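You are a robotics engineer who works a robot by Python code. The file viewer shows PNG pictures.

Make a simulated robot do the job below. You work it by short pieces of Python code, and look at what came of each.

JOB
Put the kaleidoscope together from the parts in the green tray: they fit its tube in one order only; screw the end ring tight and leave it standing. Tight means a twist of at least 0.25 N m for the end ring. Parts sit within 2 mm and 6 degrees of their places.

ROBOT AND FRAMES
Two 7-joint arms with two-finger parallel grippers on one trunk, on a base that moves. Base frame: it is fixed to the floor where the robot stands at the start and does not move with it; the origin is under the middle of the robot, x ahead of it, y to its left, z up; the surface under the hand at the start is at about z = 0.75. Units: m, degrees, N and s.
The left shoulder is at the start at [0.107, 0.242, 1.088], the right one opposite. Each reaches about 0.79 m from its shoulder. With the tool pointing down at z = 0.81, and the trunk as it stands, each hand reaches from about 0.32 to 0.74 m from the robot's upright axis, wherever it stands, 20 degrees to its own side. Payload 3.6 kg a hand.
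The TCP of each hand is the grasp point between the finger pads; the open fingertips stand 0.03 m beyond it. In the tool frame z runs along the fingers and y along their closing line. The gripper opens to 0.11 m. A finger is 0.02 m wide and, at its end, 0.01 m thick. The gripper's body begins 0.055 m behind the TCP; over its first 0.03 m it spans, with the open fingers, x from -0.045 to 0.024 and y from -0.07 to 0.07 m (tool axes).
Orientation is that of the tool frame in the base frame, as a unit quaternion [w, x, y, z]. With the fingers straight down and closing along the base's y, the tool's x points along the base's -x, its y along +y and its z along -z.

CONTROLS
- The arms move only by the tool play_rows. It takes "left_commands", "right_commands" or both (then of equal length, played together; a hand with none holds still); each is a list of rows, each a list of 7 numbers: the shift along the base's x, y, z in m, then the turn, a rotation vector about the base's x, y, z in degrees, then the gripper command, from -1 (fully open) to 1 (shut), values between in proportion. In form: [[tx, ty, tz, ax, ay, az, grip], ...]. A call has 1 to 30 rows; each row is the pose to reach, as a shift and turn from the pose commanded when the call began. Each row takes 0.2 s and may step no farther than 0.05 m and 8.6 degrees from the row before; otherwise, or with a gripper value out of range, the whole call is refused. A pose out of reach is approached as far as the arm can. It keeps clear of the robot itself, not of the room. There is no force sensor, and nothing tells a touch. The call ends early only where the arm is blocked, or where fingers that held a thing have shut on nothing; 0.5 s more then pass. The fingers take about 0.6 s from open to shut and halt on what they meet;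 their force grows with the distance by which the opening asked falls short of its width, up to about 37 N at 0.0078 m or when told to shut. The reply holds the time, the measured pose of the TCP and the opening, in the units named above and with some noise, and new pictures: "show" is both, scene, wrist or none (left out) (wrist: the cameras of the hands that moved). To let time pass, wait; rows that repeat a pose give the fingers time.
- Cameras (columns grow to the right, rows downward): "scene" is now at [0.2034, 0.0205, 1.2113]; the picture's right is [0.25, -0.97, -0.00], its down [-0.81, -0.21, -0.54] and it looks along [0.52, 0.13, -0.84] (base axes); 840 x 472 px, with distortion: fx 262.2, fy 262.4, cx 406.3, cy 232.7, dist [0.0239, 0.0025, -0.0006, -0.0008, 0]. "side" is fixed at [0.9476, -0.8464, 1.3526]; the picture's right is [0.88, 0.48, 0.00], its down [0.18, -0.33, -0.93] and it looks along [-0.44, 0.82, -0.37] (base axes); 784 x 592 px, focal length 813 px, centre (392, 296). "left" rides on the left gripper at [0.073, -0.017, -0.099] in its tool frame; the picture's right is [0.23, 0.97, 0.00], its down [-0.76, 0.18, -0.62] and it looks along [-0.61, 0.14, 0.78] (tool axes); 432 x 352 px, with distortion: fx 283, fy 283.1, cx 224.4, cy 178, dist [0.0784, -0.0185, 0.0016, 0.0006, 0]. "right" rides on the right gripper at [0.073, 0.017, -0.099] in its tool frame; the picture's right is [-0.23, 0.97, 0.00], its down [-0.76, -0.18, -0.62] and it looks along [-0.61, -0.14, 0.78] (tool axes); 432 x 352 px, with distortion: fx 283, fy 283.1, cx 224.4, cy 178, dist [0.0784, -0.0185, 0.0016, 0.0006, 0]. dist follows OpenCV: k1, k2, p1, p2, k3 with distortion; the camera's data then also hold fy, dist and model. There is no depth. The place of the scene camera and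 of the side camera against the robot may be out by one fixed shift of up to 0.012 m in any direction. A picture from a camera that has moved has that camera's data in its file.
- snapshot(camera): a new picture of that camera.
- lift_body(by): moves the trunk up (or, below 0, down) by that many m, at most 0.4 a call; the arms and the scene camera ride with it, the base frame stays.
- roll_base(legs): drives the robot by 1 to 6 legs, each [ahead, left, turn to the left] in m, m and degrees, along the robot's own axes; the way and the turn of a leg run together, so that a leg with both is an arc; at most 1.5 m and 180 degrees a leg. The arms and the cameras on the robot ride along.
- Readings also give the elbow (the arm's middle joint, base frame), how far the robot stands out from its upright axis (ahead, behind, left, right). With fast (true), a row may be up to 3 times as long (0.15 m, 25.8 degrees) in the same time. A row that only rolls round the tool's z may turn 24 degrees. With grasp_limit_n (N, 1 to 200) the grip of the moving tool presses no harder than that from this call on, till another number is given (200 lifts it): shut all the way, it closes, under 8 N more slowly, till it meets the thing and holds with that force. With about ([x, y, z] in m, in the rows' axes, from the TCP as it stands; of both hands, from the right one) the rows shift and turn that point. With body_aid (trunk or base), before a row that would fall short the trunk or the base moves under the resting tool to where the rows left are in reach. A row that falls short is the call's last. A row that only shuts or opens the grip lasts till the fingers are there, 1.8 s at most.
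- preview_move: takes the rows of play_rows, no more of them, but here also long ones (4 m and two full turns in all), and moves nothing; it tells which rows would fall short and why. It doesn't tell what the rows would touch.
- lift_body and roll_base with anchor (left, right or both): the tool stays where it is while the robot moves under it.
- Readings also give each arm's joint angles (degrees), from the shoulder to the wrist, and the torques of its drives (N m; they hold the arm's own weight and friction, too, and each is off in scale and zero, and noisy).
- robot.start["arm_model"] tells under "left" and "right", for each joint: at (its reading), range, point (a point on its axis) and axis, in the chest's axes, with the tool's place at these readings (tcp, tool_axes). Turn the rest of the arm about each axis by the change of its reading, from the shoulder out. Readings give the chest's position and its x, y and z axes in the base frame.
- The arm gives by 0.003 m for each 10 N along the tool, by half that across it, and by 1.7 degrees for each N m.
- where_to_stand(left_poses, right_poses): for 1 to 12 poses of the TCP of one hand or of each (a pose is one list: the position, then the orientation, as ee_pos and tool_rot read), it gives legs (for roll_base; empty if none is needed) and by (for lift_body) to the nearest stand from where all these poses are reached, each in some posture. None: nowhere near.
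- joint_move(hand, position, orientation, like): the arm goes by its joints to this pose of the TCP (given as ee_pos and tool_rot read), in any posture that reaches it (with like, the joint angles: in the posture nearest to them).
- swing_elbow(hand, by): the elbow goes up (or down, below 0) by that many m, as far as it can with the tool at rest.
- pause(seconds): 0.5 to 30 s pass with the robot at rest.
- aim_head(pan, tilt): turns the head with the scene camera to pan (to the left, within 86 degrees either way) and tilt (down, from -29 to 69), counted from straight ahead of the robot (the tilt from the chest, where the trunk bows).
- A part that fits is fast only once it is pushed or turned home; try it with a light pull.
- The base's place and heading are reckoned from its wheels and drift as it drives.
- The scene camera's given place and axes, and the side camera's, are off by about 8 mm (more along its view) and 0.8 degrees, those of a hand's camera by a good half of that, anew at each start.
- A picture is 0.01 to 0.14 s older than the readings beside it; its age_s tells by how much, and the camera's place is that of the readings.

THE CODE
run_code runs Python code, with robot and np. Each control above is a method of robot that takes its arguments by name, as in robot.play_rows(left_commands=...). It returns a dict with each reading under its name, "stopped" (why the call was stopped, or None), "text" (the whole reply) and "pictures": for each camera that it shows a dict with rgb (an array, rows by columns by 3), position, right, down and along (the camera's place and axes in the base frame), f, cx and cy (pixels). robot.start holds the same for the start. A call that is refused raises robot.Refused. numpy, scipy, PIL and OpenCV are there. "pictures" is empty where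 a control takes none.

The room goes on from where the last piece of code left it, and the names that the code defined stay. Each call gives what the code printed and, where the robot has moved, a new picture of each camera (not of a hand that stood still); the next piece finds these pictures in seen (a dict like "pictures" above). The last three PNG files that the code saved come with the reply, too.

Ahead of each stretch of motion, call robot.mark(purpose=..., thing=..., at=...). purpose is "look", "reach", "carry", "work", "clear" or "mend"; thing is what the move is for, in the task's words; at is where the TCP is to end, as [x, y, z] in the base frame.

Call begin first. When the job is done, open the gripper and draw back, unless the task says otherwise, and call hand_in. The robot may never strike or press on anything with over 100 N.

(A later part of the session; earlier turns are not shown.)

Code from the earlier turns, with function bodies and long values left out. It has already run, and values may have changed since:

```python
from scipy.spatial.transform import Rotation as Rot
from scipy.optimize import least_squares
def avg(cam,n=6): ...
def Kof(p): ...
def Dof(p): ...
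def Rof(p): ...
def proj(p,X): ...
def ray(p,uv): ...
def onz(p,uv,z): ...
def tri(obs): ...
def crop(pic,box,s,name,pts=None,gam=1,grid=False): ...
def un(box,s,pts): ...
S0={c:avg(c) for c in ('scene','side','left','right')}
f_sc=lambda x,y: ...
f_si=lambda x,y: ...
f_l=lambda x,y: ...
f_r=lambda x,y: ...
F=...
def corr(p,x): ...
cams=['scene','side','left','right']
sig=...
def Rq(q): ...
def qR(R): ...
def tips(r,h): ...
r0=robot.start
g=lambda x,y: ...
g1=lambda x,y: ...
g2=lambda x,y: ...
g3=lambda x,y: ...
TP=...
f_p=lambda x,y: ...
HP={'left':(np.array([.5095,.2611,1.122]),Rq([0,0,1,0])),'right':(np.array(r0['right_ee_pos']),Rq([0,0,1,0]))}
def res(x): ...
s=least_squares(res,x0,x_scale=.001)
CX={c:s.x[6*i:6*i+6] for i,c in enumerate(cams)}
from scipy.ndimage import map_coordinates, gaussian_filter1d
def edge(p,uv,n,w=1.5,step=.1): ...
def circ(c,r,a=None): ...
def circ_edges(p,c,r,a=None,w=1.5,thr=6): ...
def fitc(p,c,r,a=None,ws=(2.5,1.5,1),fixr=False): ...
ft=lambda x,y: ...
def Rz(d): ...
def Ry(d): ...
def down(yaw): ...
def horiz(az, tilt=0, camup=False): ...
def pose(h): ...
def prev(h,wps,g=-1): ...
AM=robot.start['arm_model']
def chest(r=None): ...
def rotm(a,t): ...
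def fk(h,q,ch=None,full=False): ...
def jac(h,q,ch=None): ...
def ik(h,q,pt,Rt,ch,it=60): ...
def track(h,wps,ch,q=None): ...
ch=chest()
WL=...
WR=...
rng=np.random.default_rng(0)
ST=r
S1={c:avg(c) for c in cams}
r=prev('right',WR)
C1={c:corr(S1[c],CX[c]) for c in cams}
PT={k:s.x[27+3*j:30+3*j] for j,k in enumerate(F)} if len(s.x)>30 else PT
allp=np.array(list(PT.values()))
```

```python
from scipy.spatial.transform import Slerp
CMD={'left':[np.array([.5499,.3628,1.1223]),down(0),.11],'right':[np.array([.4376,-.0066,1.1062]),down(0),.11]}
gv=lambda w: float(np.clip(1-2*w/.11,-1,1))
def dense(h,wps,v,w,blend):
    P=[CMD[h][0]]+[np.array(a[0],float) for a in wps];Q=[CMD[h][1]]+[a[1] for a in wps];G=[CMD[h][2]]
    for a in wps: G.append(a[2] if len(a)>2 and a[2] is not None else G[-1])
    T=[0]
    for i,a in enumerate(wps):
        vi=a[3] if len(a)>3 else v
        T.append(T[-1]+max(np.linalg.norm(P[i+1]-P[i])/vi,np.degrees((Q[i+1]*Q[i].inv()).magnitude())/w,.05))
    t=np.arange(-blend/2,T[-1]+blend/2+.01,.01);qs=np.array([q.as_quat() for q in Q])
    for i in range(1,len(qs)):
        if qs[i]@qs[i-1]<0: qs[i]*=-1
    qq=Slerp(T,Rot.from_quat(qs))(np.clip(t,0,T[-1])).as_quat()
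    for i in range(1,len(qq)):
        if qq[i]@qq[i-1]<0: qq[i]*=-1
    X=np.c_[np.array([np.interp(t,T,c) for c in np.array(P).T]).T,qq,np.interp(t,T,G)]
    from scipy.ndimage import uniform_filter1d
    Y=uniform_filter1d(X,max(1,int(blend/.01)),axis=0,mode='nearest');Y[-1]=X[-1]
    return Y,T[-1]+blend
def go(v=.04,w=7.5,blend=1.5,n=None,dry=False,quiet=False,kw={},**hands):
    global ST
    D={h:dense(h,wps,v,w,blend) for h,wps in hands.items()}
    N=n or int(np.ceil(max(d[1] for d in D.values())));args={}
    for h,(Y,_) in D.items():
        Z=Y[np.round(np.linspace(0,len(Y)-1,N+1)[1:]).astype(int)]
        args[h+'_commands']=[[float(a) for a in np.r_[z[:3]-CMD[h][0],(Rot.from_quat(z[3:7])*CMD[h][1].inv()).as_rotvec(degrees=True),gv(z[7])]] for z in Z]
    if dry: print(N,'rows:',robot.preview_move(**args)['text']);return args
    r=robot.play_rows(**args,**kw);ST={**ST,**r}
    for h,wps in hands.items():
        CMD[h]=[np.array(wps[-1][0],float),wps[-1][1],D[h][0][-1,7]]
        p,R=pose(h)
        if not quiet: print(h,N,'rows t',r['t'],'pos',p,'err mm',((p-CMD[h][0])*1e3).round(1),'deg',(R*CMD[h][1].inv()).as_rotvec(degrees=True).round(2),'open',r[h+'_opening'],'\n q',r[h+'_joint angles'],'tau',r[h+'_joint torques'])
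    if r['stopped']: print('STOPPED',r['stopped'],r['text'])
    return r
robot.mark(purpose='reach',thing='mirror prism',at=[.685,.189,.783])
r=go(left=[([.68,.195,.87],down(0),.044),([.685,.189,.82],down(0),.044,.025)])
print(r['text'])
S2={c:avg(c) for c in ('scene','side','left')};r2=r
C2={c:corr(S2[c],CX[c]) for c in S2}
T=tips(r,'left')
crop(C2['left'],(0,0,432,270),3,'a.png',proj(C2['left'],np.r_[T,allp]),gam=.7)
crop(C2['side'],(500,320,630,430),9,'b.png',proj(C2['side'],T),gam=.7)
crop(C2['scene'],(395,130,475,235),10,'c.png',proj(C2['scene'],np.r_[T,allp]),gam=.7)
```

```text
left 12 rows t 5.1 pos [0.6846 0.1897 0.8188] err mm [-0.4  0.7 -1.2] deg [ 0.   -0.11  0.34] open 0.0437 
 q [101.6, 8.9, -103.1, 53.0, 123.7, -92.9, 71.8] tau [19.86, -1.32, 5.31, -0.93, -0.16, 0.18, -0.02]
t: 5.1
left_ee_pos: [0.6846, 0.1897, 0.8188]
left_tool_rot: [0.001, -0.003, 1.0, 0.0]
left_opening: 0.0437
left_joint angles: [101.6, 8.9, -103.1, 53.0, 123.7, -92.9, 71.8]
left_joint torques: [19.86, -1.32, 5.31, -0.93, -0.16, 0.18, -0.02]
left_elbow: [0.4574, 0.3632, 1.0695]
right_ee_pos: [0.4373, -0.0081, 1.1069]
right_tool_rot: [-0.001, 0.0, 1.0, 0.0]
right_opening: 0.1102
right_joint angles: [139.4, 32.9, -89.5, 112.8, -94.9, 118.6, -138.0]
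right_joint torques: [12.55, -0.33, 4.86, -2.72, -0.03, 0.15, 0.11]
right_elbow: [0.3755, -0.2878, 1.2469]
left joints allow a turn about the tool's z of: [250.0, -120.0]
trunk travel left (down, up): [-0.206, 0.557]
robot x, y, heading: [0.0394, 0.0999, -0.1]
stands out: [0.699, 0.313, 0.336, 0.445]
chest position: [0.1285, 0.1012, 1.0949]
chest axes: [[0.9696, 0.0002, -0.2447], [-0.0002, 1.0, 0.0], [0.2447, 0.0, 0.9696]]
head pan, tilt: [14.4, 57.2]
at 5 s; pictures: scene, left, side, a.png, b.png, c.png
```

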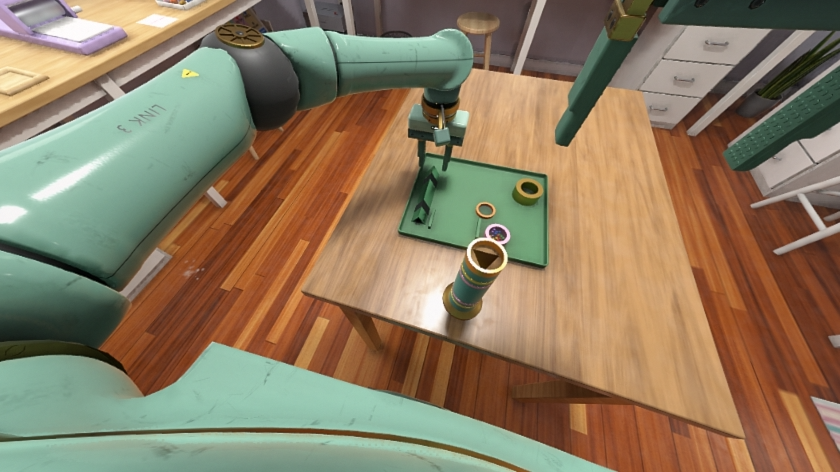

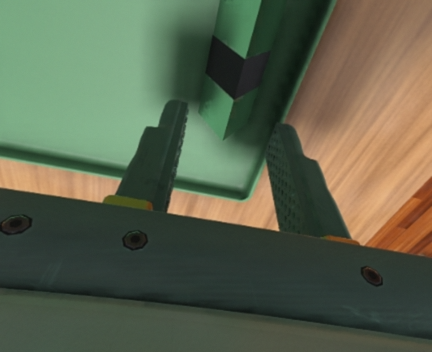

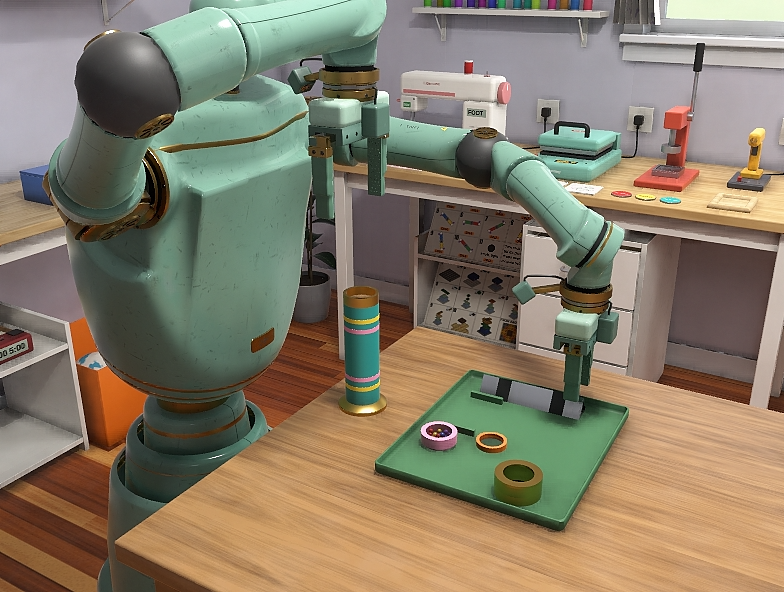

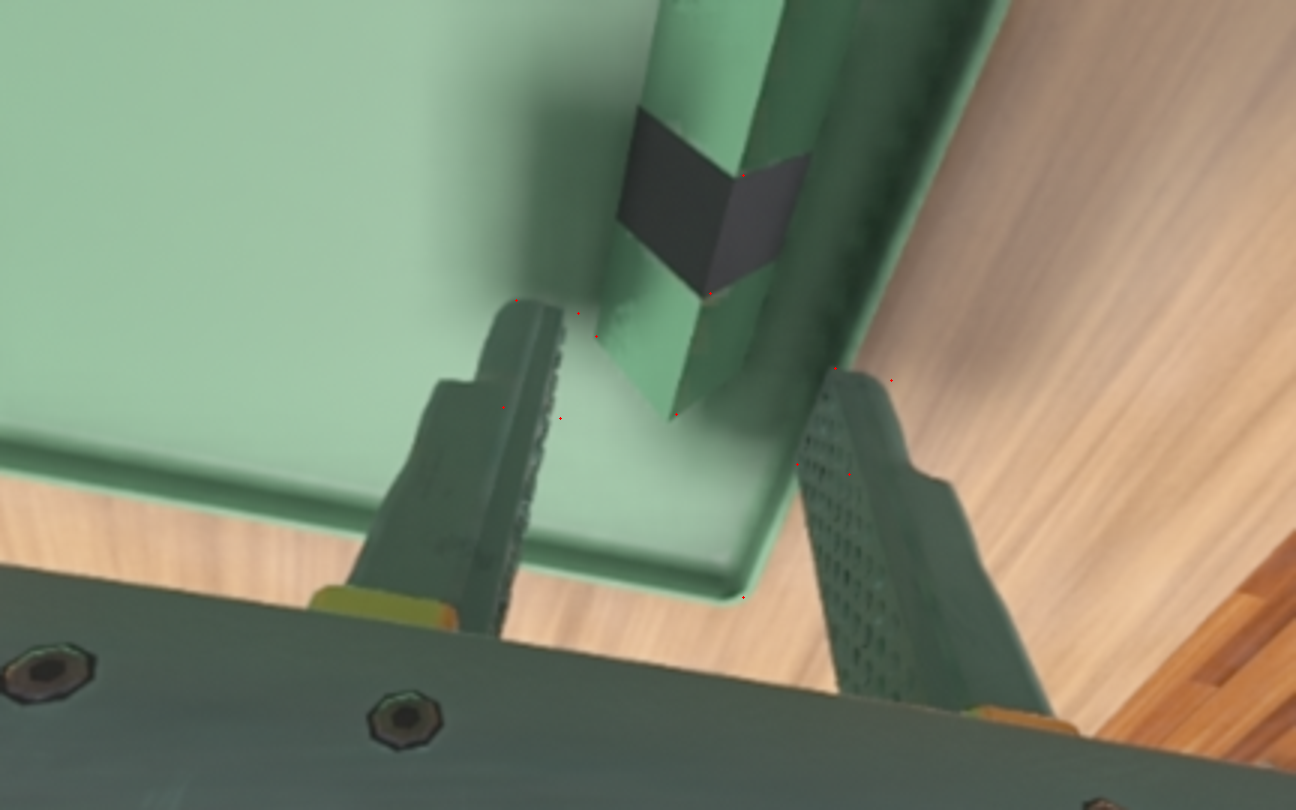

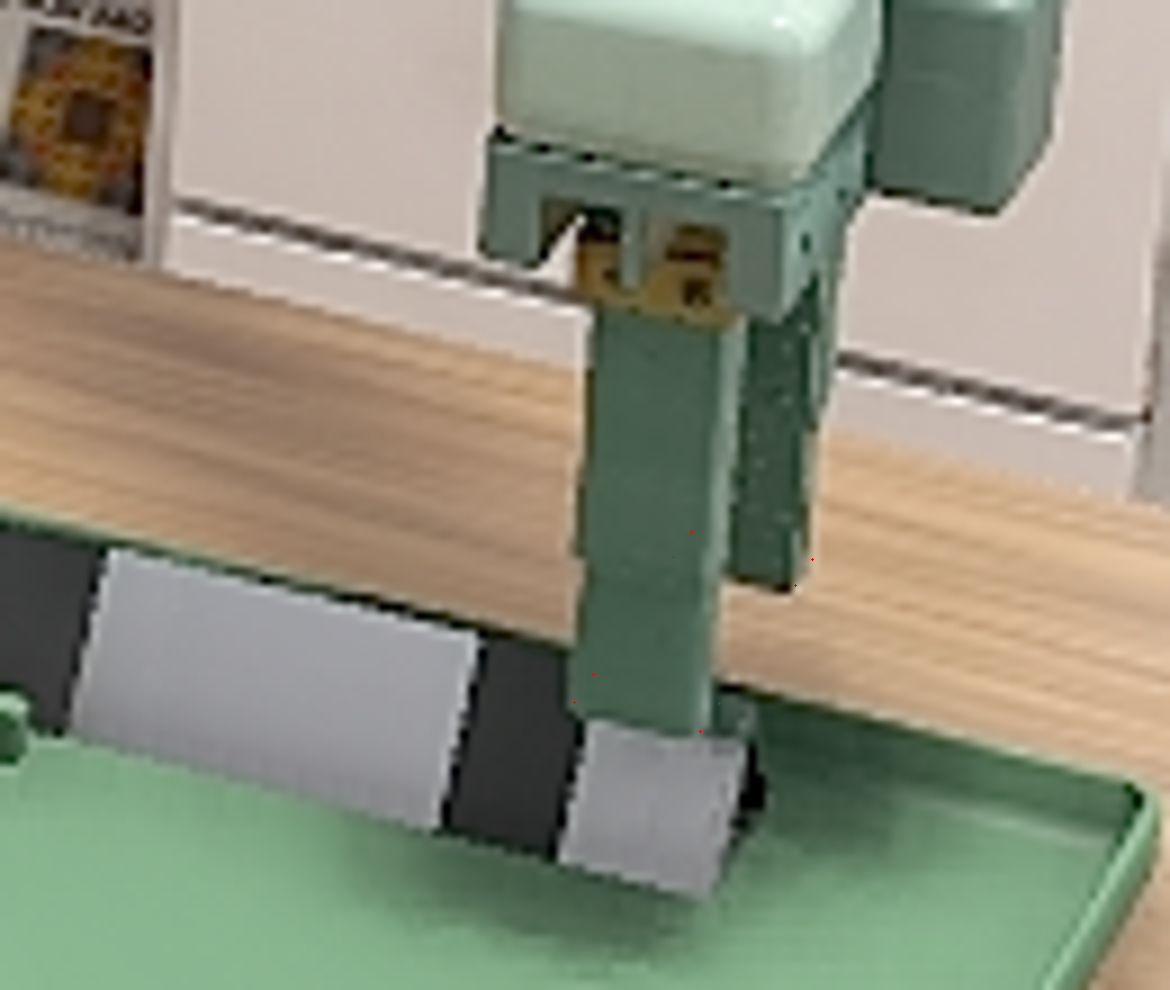

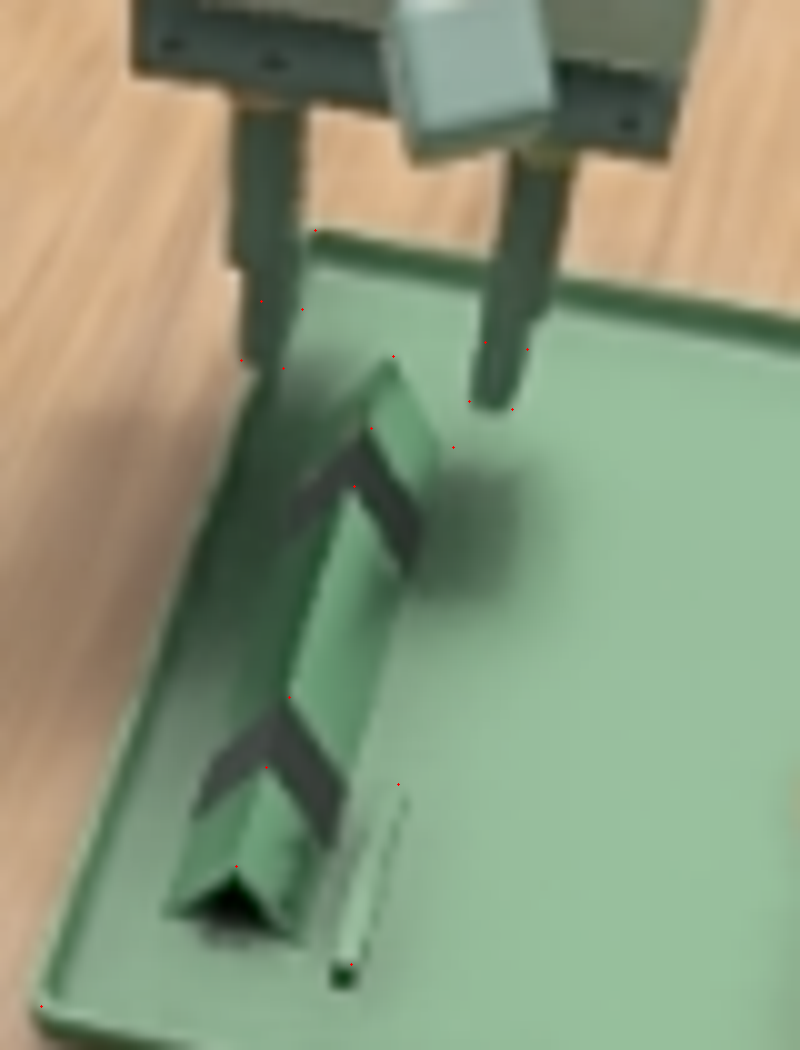

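```python
for c in ('left','scene'):
    for i in range(4):
        p=robot.snapshot(camera=c)['pictures'][c];print(p['position'],p['along'])
PAR={};PICS={};OBS=[]
def par(n,v,sg): PAR[n]=dict(v=np.atleast_1d(np.array(v,float)),m=np.atleast_1d(np.array(v,float)),s=np.ones(np.size(v))*sg)
for c in cams: par('c_'+c,np.zeros(6),np.array(sig[c])*1.3);PAR['c_'+c]['v']=CX[c].copy()
par('drift',[0,0,0],[.002,.002,.004]);par('fin',[.0097,.0005,.03],[.0005,.0008,.001])
par('floor',.753,.01);par('pr',[.6185,.1893,0],[.01,.01,.1]);par('pd',[.031,.0765,.052,.032],.01)
for k in ('tFL','tFR','tNR','tNL','end','or','pink','tube'): par(k,PT[k],.05)
def addpic(name,cam,p,drift=False):
    PICS[name]=(cam,p,drift)
    if cam!='side': par('n_'+name,np.zeros(6),[.0005]*3+[.0012]*3)
def V(): return {k:a['v'] for k,a in PAR.items()}
def drf(v,X): return Rot.from_rotvec([0,0,v['drift'][2]]).apply(X)+np.r_[v['drift'][:2],0]
def getpic(v,name):
    cam,p,d=PICS[name];q=corr(p,v['c_'+cam]+v.get('n_'+name,0))
    if d:
        q['position']=drf(v,q['position'])
        for k in('right','down','along'): q[k]=Rot.from_rotvec([0,0,v['drift'][2]]).apply(q[k])
    return q
def solve(show=()):
    names=list(PAR);sz=np.cumsum([0]+[len(PAR[k]['v']) for k in names])
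    m=np.concatenate([PAR[k]['m'] for k in names]);sg=np.concatenate([PAR[k]['s'] for k in names])
    by={n:[o for o in OBS if o[0]==n] for n in PICS}
    def f(x):
        v={k:x[sz[i]:sz[i+1]] for i,k in enumerate(names)};r=[(x-m)/sg]
        for n,os in by.items():
            if os:
                e=((proj(getpic(v,n),[o[1](v) for o in os])-np.array([o[2] for o in os]))/np.array([o[3] for o in os])[:,None]).ravel()
                r.append(np.sign(e)*np.sqrt(8*(np.sqrt(1+e*e/4)-1)))
        return np.concatenate(r)
    s=least_squares(f,np.concatenate([PAR[k]['v'] for k in names]),x_scale=.001,max_nfev=12)
    sd=np.sqrt(np.diag(np.linalg.inv(s.jac.T@s.jac)))
    for i,k in enumerate(names): PAR[k]['v']=s.x[sz[i]:sz[i+1]];PAR[k]['sd']=sd[sz[i]:sz[i+1]]
    print('cost',s.cost,len(OBS));v=V()
    for n,os in by.items():
        if os: print(n,len(os),np.abs(proj(getpic(v,n),[o[1](v) for o in os])-np.array([o[2] for o in os])).max(1).round(1))
    for k in show: print(k,PAR[k]['v'],PAR[k]['sd'])
addpic('side','side',S0['side'])
for c in ('scene','left','right'): addpic(c+'0',c,S0[c],True);addpic(c+'1',c,S1[c])
for c in ('scene','left'): addpic(c+'2',c,S2[c])
def prl(v,st,e):
    a,L,t1,t2=v['pd'];x=[-L,-t1,-t2,t2,t1,L][st];return np.array([x,{'r':-a/2,'l':a/2,'a':0}[e],a*.866 if e=='a' else 0])
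def prp(st,e): return lambda v: Rot.from_rotvec([0,0,v['pr'][2]]).apply(prl(v,st,e))+np.r_[v['pr'][:2],v['floor']]
mp={'pN':(0,'a'),'t1':(1,'a'),'t2':(2,'a'),'t3':(3,'a'),'t4':(4,'a'),'pF':(5,'a'),'pFr':(5,'r')}
pn=lambda c:c if c=='side' else c+'0'
for k,o in F.items():
    for c,uv in o.items():
        if k in mp and c!='side': OBS.append((pn(c),prp(*mp[k]),uv,.5))
        elif k in('tFL','tFR','tNR','tNL'): OBS.append((pn(c),(lambda v,k=k:v[k]),uv,.9))
def addprism(name,box,s,lst,sg):
    for st,e,x,y in lst: OBS.append((name,prp(st,e),un(box,s,[x,y]),sg))
addprism('side',(465,365),10,[(0,'a',189,88),(1,'a',343,127),(2,'a',473,157),(3,'a',884,257),(4,'a',1020,289),(5,'a',1193,329),(2,'r',428,368),(3,'r',836,472),(4,'r',970,506),(5,'r',1142,549)],.4)
addprism('scene1',(395,148),7,[(5,'a',276,124),(4,'a',261,173),(3,'a',249,214),(2,'a',203,360),(1,'a',188,412),(0,'a',168,479),(0,'l',118,515),(0,'r',214,536),(1,'r',233,472),(2,'r',247,426),(3,'r',289,281),(4,'r',301,240),(5,'r',315,188),(1,'l',137,450),(3,'l',197,265)],.4)
addprism('left1',(0,0),8,[(2,'a',745,82),(2,'l',893,80),(3,'a',769,476),(3,'l',902,455),(4,'l',904,557),(4,'a',777,585),(3,'r',731,420),(4,'r',737,520)],.4)
addprism('left2',(0,0),3,[(3,'r',639,103),(3,'a',735,177),(3,'l',812,151),(4,'r',616,219),(4,'a',703,300),(4,'l',777,260),(5,'a',671,422),(5,'r',595,340)],.7)
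addprism('right1',(185,0),6,[(0,'l',1146,341),(0,'r',1014,374),(0,'a',1125,378),(1,'a',1114,490),(2,'a',1106,568),(1,'r',1006,470)],.5)
for k,x,y in [('tFL',221,35),('tFR',1067,191),('tNR',1067,825),('tNL',28,578)]: OBS.append(('scene1',(lambda v,k=k:v[k]),un((395,148),7,[x,y]),.9))
for k,x,y in [('tFR',240,1160),('tNR',36,463),('tNL',1270,170)]: OBS.append(('right1',(lambda v,k=k:v[k]),un((185,0),6,[x,y]),.9))
RAD={'tube':(.0252,.0208),'or':(.0207,.0161),'pink':(.0248,.0175),'end':(.0291,.0184)}
def cenobs(p,c,rs):
    xs=[fitc(p,c,r,ws=(1.3,1.2,1,.8)) for r in rs];print([x[0] for x in xs])
    xs=[x[0] for x,r in zip(xs,rs) if abs(x[0][2]-r)<.0008]
    return proj(p,np.r_[np.mean(xs,0)[:2],c[2]])[0]
v=V()
for n,ks in [('side','tube or pink end'),('scene0','tube or pink end'),('left0','or end'),('right0','end'),('scene1','tube or pink end'),('right1','or pink end'),('scene2','tube or pink end')]:
    for k in ks.split():
        print(n,k,end=' ');OBS.append((n,(lambda v,k=k:v[k]),cenobs(getpic(v,n),v[k]+[0,.0008,0],RAD[k]),.15))
def addhand(name,r,h):
    par('h_'+name,np.zeros(3),.0005);HP[name]=(np.array(r[h+'_ee_pos']),Rq(r[h+'_tool_rot']),r[h+'_opening'])
def tipf(name,sx,sy,drift=False,pic=None):
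    def f(v):
        p,R,o=HP[name];X=p+v['h_'+name]+R.apply([sx*v['fin'][0],sy*(o/2+v['fin'][1]),v['fin'][2]]);return drf(v,X) if drift else X
    return f
addhand('left0',r0,'left');addhand('right0',r0,'right');addhand('left2',r2,'left')
for c,h,sx,sy,uv in TP: OBS.append((pn(c),tipf(h+'0',sx,sy,True),uv,.6))
for sx,sy,x,y in [(1,-1,565,307),(1,1,833,367),(-1,1,796,460)]: OBS.append(('left2',tipf('left2',sx,sy),un((0,0),3,[x,y]),.8))
OBS.append(('side',tipf('left2',-1,1),un((500,320),9,[792,596]),.6))
solve(['c_scene','c_side','c_left','c_right','drift','fin','floor','pr','pd','tube','or','pink','end','tFL','h_left2','n_left2'])
```

```text
[0.6103 0.1721 0.9181] [ 0.6076  0.147  -0.7806]
[0.6103 0.1721 0.9181] [ 0.6076  0.147  -0.7806]
[0.6103 0.1721 0.9181] [ 0.6076  0.147  -0.7806]
[0.6103 0.1721 0.9181] [ 0.6076  0.147  -0.7806]
[0.2434 0.1212 1.2113] [ 0.5246  0.1348 -0.8406]
[0.2434 0.1212 1.2113] [ 0.5246  0.1348 -0.8406]
[0.2434 0.1212 1.2113] [ 0.5246  0.1348 -0.8406]
[0.2434 0.1212 1.2113] [ 0.5246  0.1348 -0.8406]
side tube [array([0.3988, 0.0718, 0.0251]), array([0.3991, 0.072 , 0.0206])]
side or [array([0.6104, 0.0522, 0.0208]), array([0.6104, 0.0521, 0.0161])]
side pink [array([0.5452, 0.025 , 0.0248]), array([0.5451, 0.0251, 0.0175])]
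side end [array([ 0.6785, -0.0316,  0.0289]), array([ 0.6784, -0.0314,  0.0187])]
scene0 tube [array([0.3998, 0.0712, 0.0253]), array([0.4   , 0.0713, 0.0209])]
scene0 or [array([0.6106, 0.053 , 0.0207]), array([0.6107, 0.0532, 0.016 ])]
scene0 pink [array([0.5463, 0.0248, 0.0248]), array([0.5463, 0.0248, 0.0175])]
scene0 end [array([ 0.6791, -0.0309,  0.0291]), array([ 0.6792, -0.0309,  0.0183])]
left0 or [array([0.6111, 0.0521, 0.0207]), array([0.6111, 0.052 , 0.0161])]
left0 end [array([ 0.6793, -0.032 ,  0.0292]), array([ 0.6791, -0.0317,  0.0183])]
right0 end [array([ 0.6793, -0.0322,  0.0293]), array([ 0.679 , -0.0321,  0.0181])]
scene1 tube [array([0.4002, 0.0721, 0.0253]), array([0.4001, 0.0719, 0.0208])]
scene1 or [array([0.6109, 0.0541, 0.0208]), array([0.611 , 0.0541, 0.016 ])]
scene1 pink [array([0.5466, 0.0257, 0.0247]), array([0.5466, 0.0257, 0.0175])]
scene1 end [array([ 0.6797, -0.0301,  0.0293]), array([ 0.6795, -0.0297,  0.0184])]
right1 or [array([0.6102, 0.0531, 0.0208]), array([0.61  , 0.053 , 0.0162])]
right1 pink [array([0.5452, 0.0252, 0.0248]), array([0.5452, 0.0252, 0.0174])]
right1 end [array([ 0.6783, -0.0313,  0.0293]), array([ 0.6779, -0.0313,  0.0182])]
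scene2 tube [array([0.4   , 0.0718, 0.0253]), array([0.3999, 0.0717, 0.0208])]
scene2 or [array([0.6109, 0.0537, 0.0208]), array([0.6109, 0.0538, 0.0161])]
scene2 pink [array([0.5465, 0.0256, 0.0247]), array([0.5466, 0.0254, 0.0175])]
scene2 end [array([ 0.6796, -0.0303,  0.0293]), array([ 0.6794, -0.0301,  0.0184])]
cost 49.816726645194066 123
side 24 [0.6 0.3 0.1 0.2 0.2 0.2 0.1 0.1 0.1 0.3 0.5 0.1 0.1 0.1 0.  0.1 0.  0.  0.3 0.2 0.1 0.3 0.2 0.4]
scene0 18 [0.3 0.3 0.4 0.1 0.4 1.1 0.5 0.1 0.2 0.5 0.4 0.1 0.1 0.  0.1 0.3 0.4 0.2]
scene1 23 [0.4 0.  0.2 0.1 0.2 0.6 0.3 0.2 0.3 0.1 0.3 0.3 0.2 0.4 0.2 0.1 0.2 0.2 0.1 0.  0.1 0.  0.1]
left0 16 [0.7 0.6 0.3 0.8 1.  0.8 0.5 0.3 0.4 0.6 0.2 0.  0.3 0.7 0.3 0.5]
left1 8 [0.1 0.3 0.2 0.2 0.3 0.4 1.1 0.3]
right0 7 [0.8 0.2 0.  0.2 0.2 0.2 0.2]
right1 12 [0.5 0.6 1.7 0.2 0.3 0.3 0.7 0.4 0.1 0.  0.  0.1]
scene2 4 [0.  0.1 0.  0. ]
left2 11 [0.7 0.3 0.2 0.9 0.4 0.6 1.1 0.4 0.9 0.1 0.3]
c_scene [-0.0129  0.0075 -0.0183  0.0073  0.0065  0.0063] [0.0013 0.0011 0.0012 0.0019 0.0024 0.002 ]
c_side [-0.0008 -0.0011  0.0146  0.0029 -0.0008 -0.0002] [0.0028 0.0031 0.0025 0.0026 0.0024 0.0016]
c_left [-0.003   0.0023  0.0022  0.0076  0.003  -0.0007] [0.0006 0.0008 0.0011 0.002  0.002  0.0019]
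c_right [ 0.0002  0.0022  0.0006 -0.0001 -0.0076 -0.004 ] [0.0008 0.001  0.0011 0.0021 0.002  0.0019]
drift [0.0003 0.0002 0.0003] [0.0006 0.0008 0.0014]
fin [0.0096 0.0009 0.0301] [0.0001 0.0002 0.0009]
floor [0.7536] [0.0012]
pr [ 0.6196  0.1892 -0.0073] [0.0005 0.0005 0.0027]
pd [0.0314 0.0768 0.0517 0.0317] [0.0002 0.0003 0.0002 0.0002]
tube [0.4003 0.0719 0.9275] [0.0006 0.0007 0.0011]
or [0.6112 0.0531 0.7612] [0.0006 0.0005 0.0012]
pink [0.5463 0.0253 0.7716] [0.0006 0.0005 0.0012]
end [ 0.6791 -0.0308  0.7812] [0.0007 0.0006 0.0012]
tFL [0.7525 0.2198 0.7644] [0.0012 0.0013 0.0018]
h_left2 [-0.0002 -0.0002 -0.0003] [0.0004 0.0004 0.0005]
n_left2 [ 0.0004  0.0001  0.0002  0.0001 -0.0004 -0.0001] [0.0004 0.0004 0.0005 0.0012 0.0012 0.0012]
at 5 s; pictures: none, as the robot has not moved
```

```python
v=V();p=getpic(v,'left2')
for z in (.7536,.7635):
    ys=np.arange(.212,.226,.0005);uv=proj(p,np.c_[0*ys+.665,ys,0*ys+z])
    print(z,[(round(y,4),int(map_coordinates(p['rgb'][...,1],[[u[1]],[u[0]]],order=1)[0]),int(map_coordinates(p['rgb'][...,0],[[u[1]],[u[0]]],order=1)[0])) for y,u in zip(ys.tolist(),uv)])
pp,R=pose('left')
for uv in [(880,385),(910,465),(950,485),(500,310),(477,378),(440,382)]:
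    d=R.inv().apply(ray(p,un((0,0),3,uv))[0]);o=R.inv().apply(p['position']-pp);print(o+d*(.0096-o[0])/d[0])
crop(p,(220,0,340,210),5,'a.png',gam=.6)
```

```text
0.7536 [(0.212, 47, 30), (0.2125, 47, 30), (0.213, 46, 30), (0.2135, 44, 29), (0.214, 43, 28), (0.2145, 42, 27), (0.215, 41, 26), (0.2155, 40, 25), (0.216, 39, 24), (0.2165, 39, 24), (0.217, 39, 24), (0.2175, 39, 23), (0.218, 37, 22), (0.2185, 36, 21), (0.219, 34, 20), (0.2195, 33, 19), (0.22, 31, 17), (0.2205, 28, 16), (0.221, 26, 14), (0.2215, 25, 14), (0.222, 25, 14), (0.2225, 25, 14), (0.223, 27, 15), (0.2235, 29, 16), (0.224, 34, 19), (0.2245, 43, 26), (0.225, 57, 36), (0.2255, 72, 46), (0.226, 86, 57)]
0.7635 [(0.212, 42, 27), (0.2125, 40, 26), (0.213, 38, 24), (0.2135, 35, 22), (0.214, 34, 21), (0.2145, 32, 19), (0.215, 30, 18), (0.2155, 29, 17), (0.216, 28, 16), (0.2165, 28, 16), (0.217, 27, 16), (0.2175, 27, 16), (0.218, 28, 16), (0.2185, 27, 16), (0.219, 28, 16), (0.2195, 28, 17), (0.22, 30, 18), (0.2205, 33, 19), (0.221, 39, 22), (0.2215, 50, 30), (0.222, 65, 41), (0.2225, 78, 51), (0.223, 90, 62), (0.2235, 96, 73), (0.224, 91, 79), (0.2245, 77, 78), (0.225, 68, 81), (0.2255, 68, 86), (0.226, 69, 89)]
[0.0096 0.0304 0.0275]
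[0.0096 0.0303 0.0038]
[0.0096 0.0356 0.0005]
[ 0.0096 -0.0325  0.0257]
[ 0.0096 -0.0322  0.0043]
[ 0.0096 -0.0365  0.0014]
at 5 s; pictures: a.png
```

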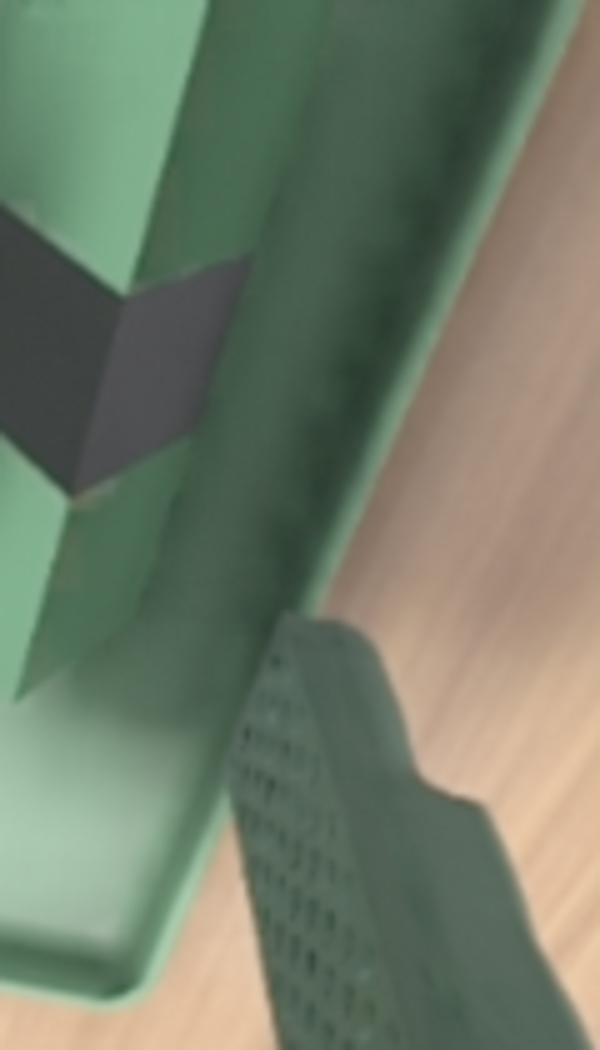

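```python
r=go(left=[([.685,.1885,.80],down(-.4),.038,.015),([.685,.1885,.7838],down(-.4),.038,.008)],blend=1)
S3={c:avg(c,3) for c in ('side','left')};r3=r
v=V();CX={c:v['c_'+c] for c in cams}
C3={c:corr(S3[c],CX[c]) for c in S3}
T=tips(r,'left');PP=np.array([prp(st,e)(v) for st in range(6) for e in 'rla'])
crop(C3['left'],(130,20,350,230),5,'a.png',proj(C3['left'],np.r_[T,PP]),gam=.6)
crop(C3['side'],(530,360,610,435),12,'b.png',proj(C3['side'],T),gam=.7)
```

```text
left 5 rows t 6.4 pos [0.6837 0.189  0.7847] err mm [-1.3  0.5  0.9] deg [-0.   -0.11  0.17] open 0.0382 
 q [97.6, 7.5, -103.1, 49.7, 120.3, -89.6, 68.7] tau [18.94, -1.95, 4.85, -1.31, -0.3, 0.25, 0.0]
at 6 s; pictures: scene, left, side, a.png, b.png
```

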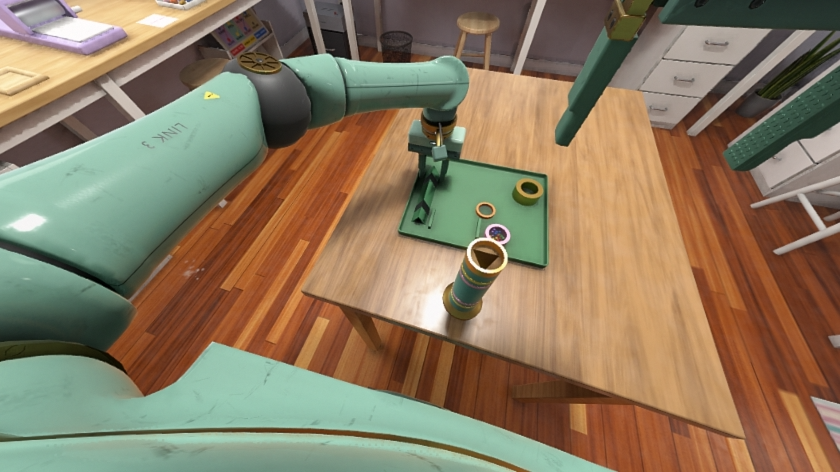

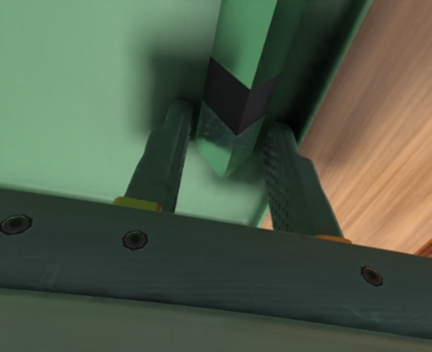

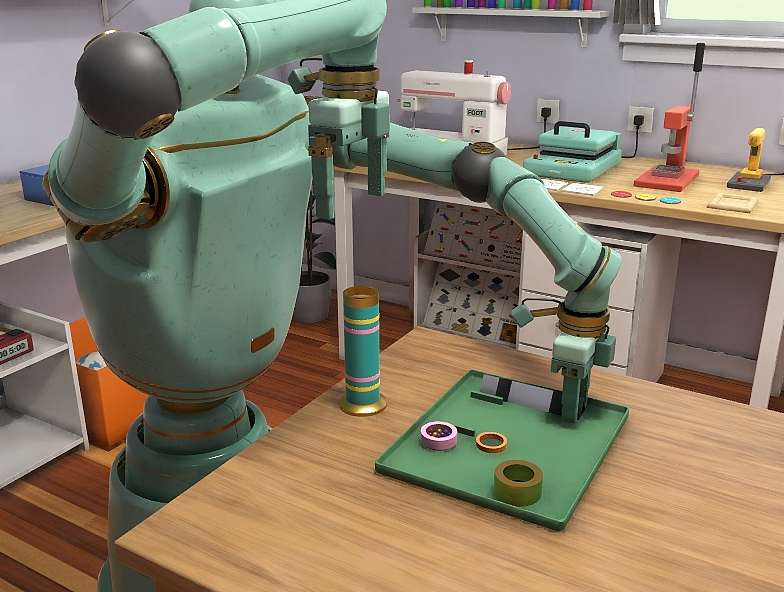

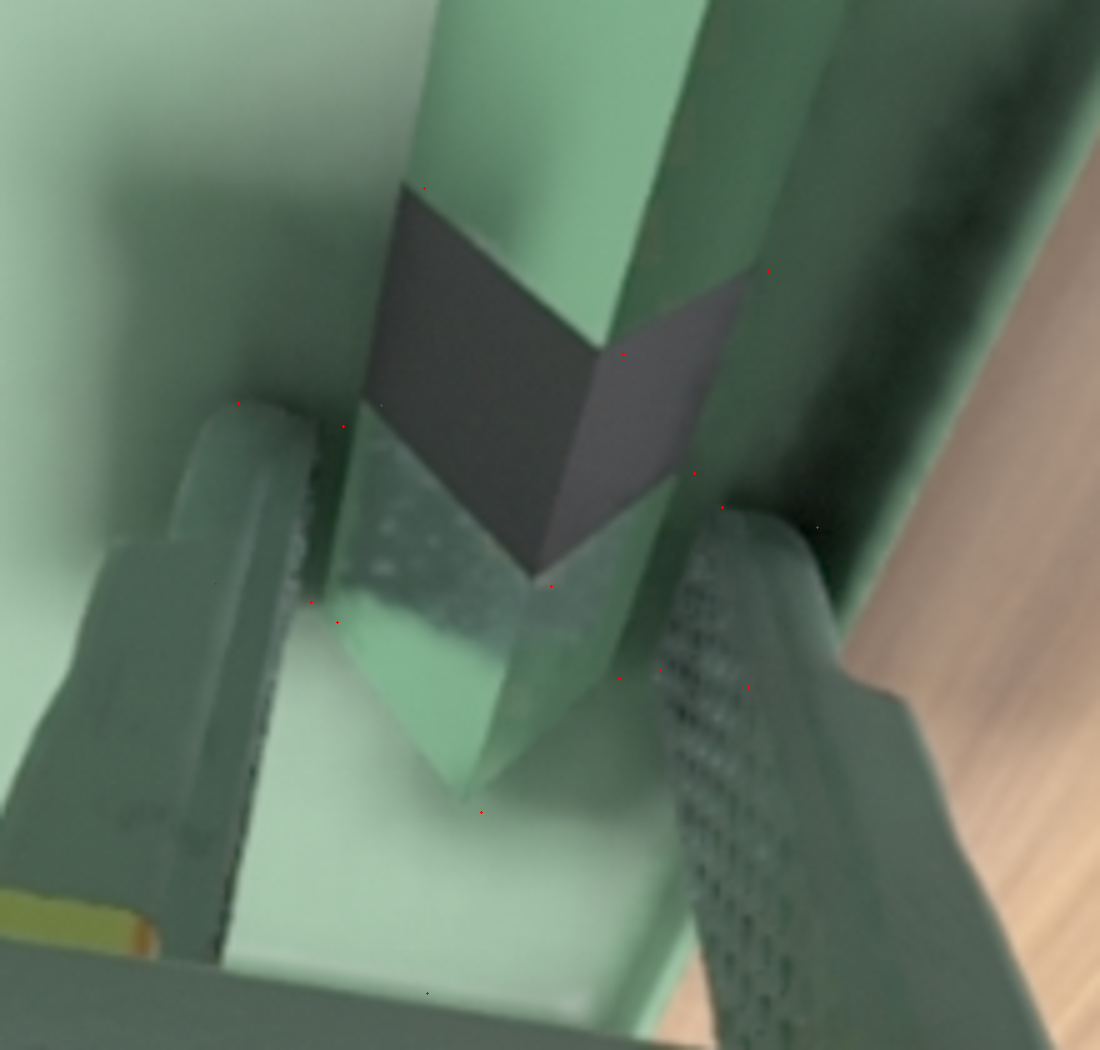

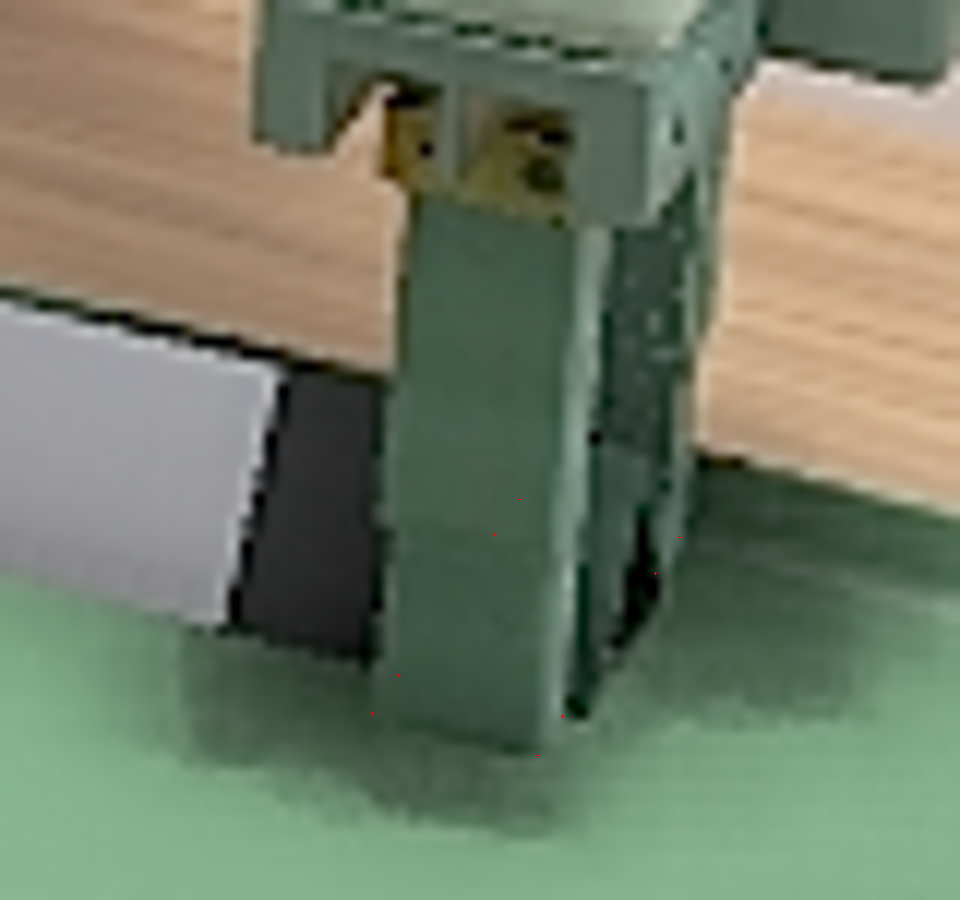

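```python
def grip(h,w,lim=None,shift=(0,0,0)):
    global ST
    kw={} if lim is None else dict(grasp_limit_n=lim)
    r=robot.play_rows(**{h+'_commands':[[*map(float,shift),0,0,0,gv(w)]]},**kw);ST={**ST,**r};CMD[h][0]=CMD[h][0]+shift;CMD[h][2]=w
    print(h,'t',r['t'],r[h+'_ee_pos'],'open',r[h+'_opening'],r[h+'_joint angles'],r[h+'_joint torques'],r['stopped']);return r
r=grip('left',0,15,shift=(0,-.0002,-.0006))
p=avg('left',3);S4=p
crop(p,(130,20,350,230),5,'a.png',gam=.6)
```

```text
left t 7.3 [0.6837, 0.1886, 0.7846] open 0.0314 [97.5, 7.4, -102.9, 49.5, 120.4, -89.7, 68.5] [18.9, -1.67, 4.72, -1.15, -0.37, 0.2, -0.06] None
at 7 s; pictures: scene, left, side, a.png
```

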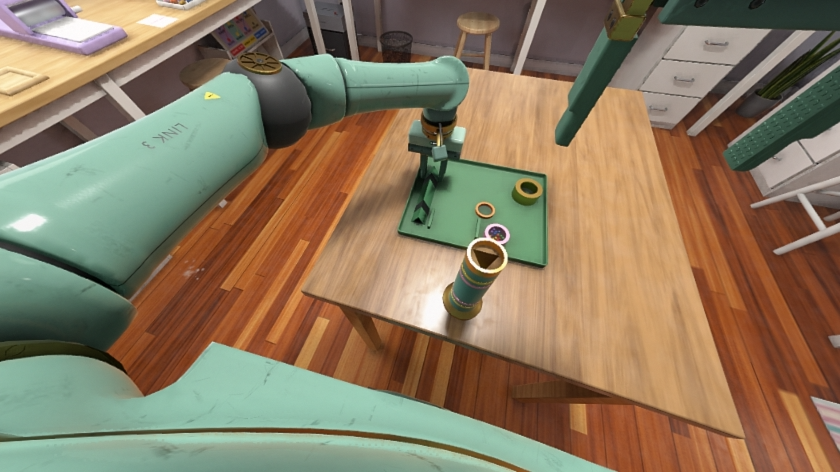

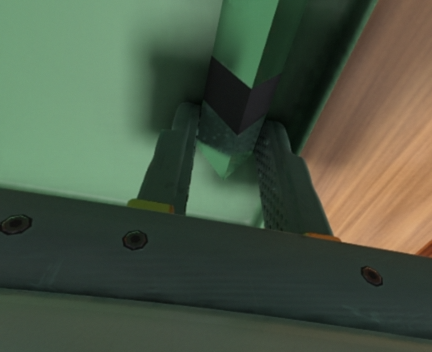

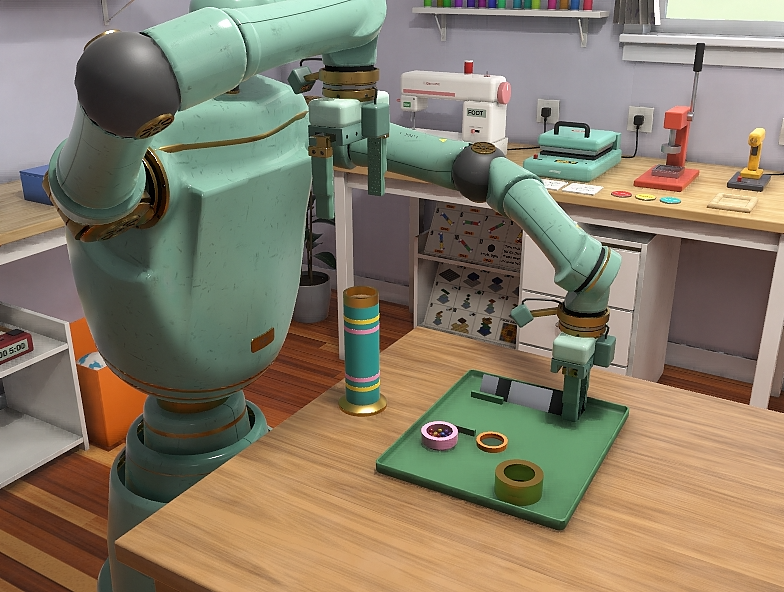

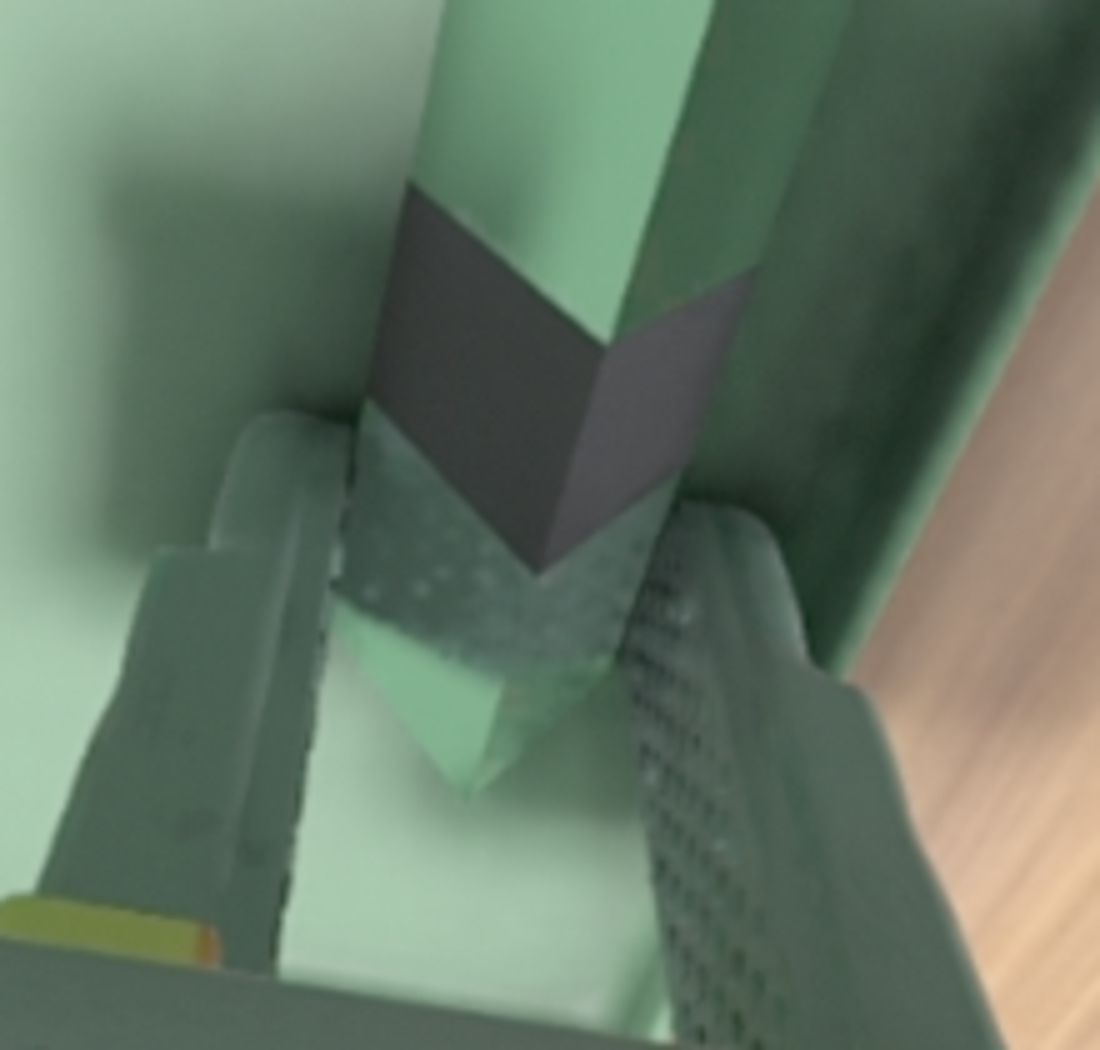

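```python
robot.mark(purpose='carry',thing='mirror prism',at=[.412,.089,.942])
r=go(left=[([.683,.188,.805],down(-.4),None,.01)],blend=1)
p=avg('left',3);S5=p
crop(p,(130,20,350,230),5,'a.png',gam=.6)
crop(avg('side',2),(465,340,610,435),8,'b.png',gam=.7)
# bore fit
def line_edges(p,A,B,ts,w=1.2,thr=5):
    ts=np.array(ts);X=A+ts[:,None]*(B-A);uv=proj(p,X);t=proj(p,X+.01*(B-A))-uv;n=np.c_[t[:,1],-t[:,0]];n/=np.linalg.norm(n,axis=1)[:,None]
    e,s=edge(p,uv,n,w);k=s>thr;return ts[k],e[k],n[k]
def borev(c,x): return circ([c[0],c[1],c[2]-x[0]],x[1],x[2]+np.array([0,120,240]))
for n in ('scene1','scene2','scene0'):
    p=getpic(v,n);c=v['tube'].copy();c[:2]=np.mean([fitc(p,c,rr,ws=(1,1))[0][:2] for rr in RAD['tube']],0);x=np.array([.013,.0205,177.])
    TS=[np.linspace(.35 if n!='scene0' else .5,.85,12),np.linspace(.15,.85,14),np.linspace(.15,.65 if n!='scene0' else .5,12)]
    for w in(2,1.2,1):
        B=borev(c,x);E=[line_edges(p,B[i],B[(i+1)%3],TS[i],w) for i in range(3)]
        def f(x):
            B=borev(c,x);return np.concatenate([((proj(p,B[i]+E[i][0][:,None]*(B[(i+1)%3]-B[i]))-E[i][1])*E[i][2]).sum(1) for i in range(3)])
        s_=least_squares(f,x,x_scale=[.001,.001,1]);x=s_.x
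    print(n,c,x,x[1]*3**.5,np.abs(s_.fun).mean())
```

```text
left 4 rows t 8.7 pos [0.6813 0.1885 0.8048] err mm [-1.7  0.5 -0.2] deg [0.   0.   0.17] open 0.0308 
 q [99.8, 8.9, -102.4, 53.0, 121.8, -91.8, 71.0] tau [19.3, -2.0, 4.98, -1.01, -0.19, 0.17, -0.04]
scene1 [0.4002 0.0719 0.9275] [  0.0121   0.0199 177.6615] 0.034493553924811106 0.06138319938940495
scene2 [0.4002 0.0718 0.9275] [  0.012    0.02   177.3395] 0.03465173780844411 0.06022969632304494
scene0 [0.4004 0.0719 0.9275] [  0.012    0.0198 177.5741] 0.03434117682191241 0.07979406876836773
at 9 s; pictures: scene, left, side, a.png, b.png
```

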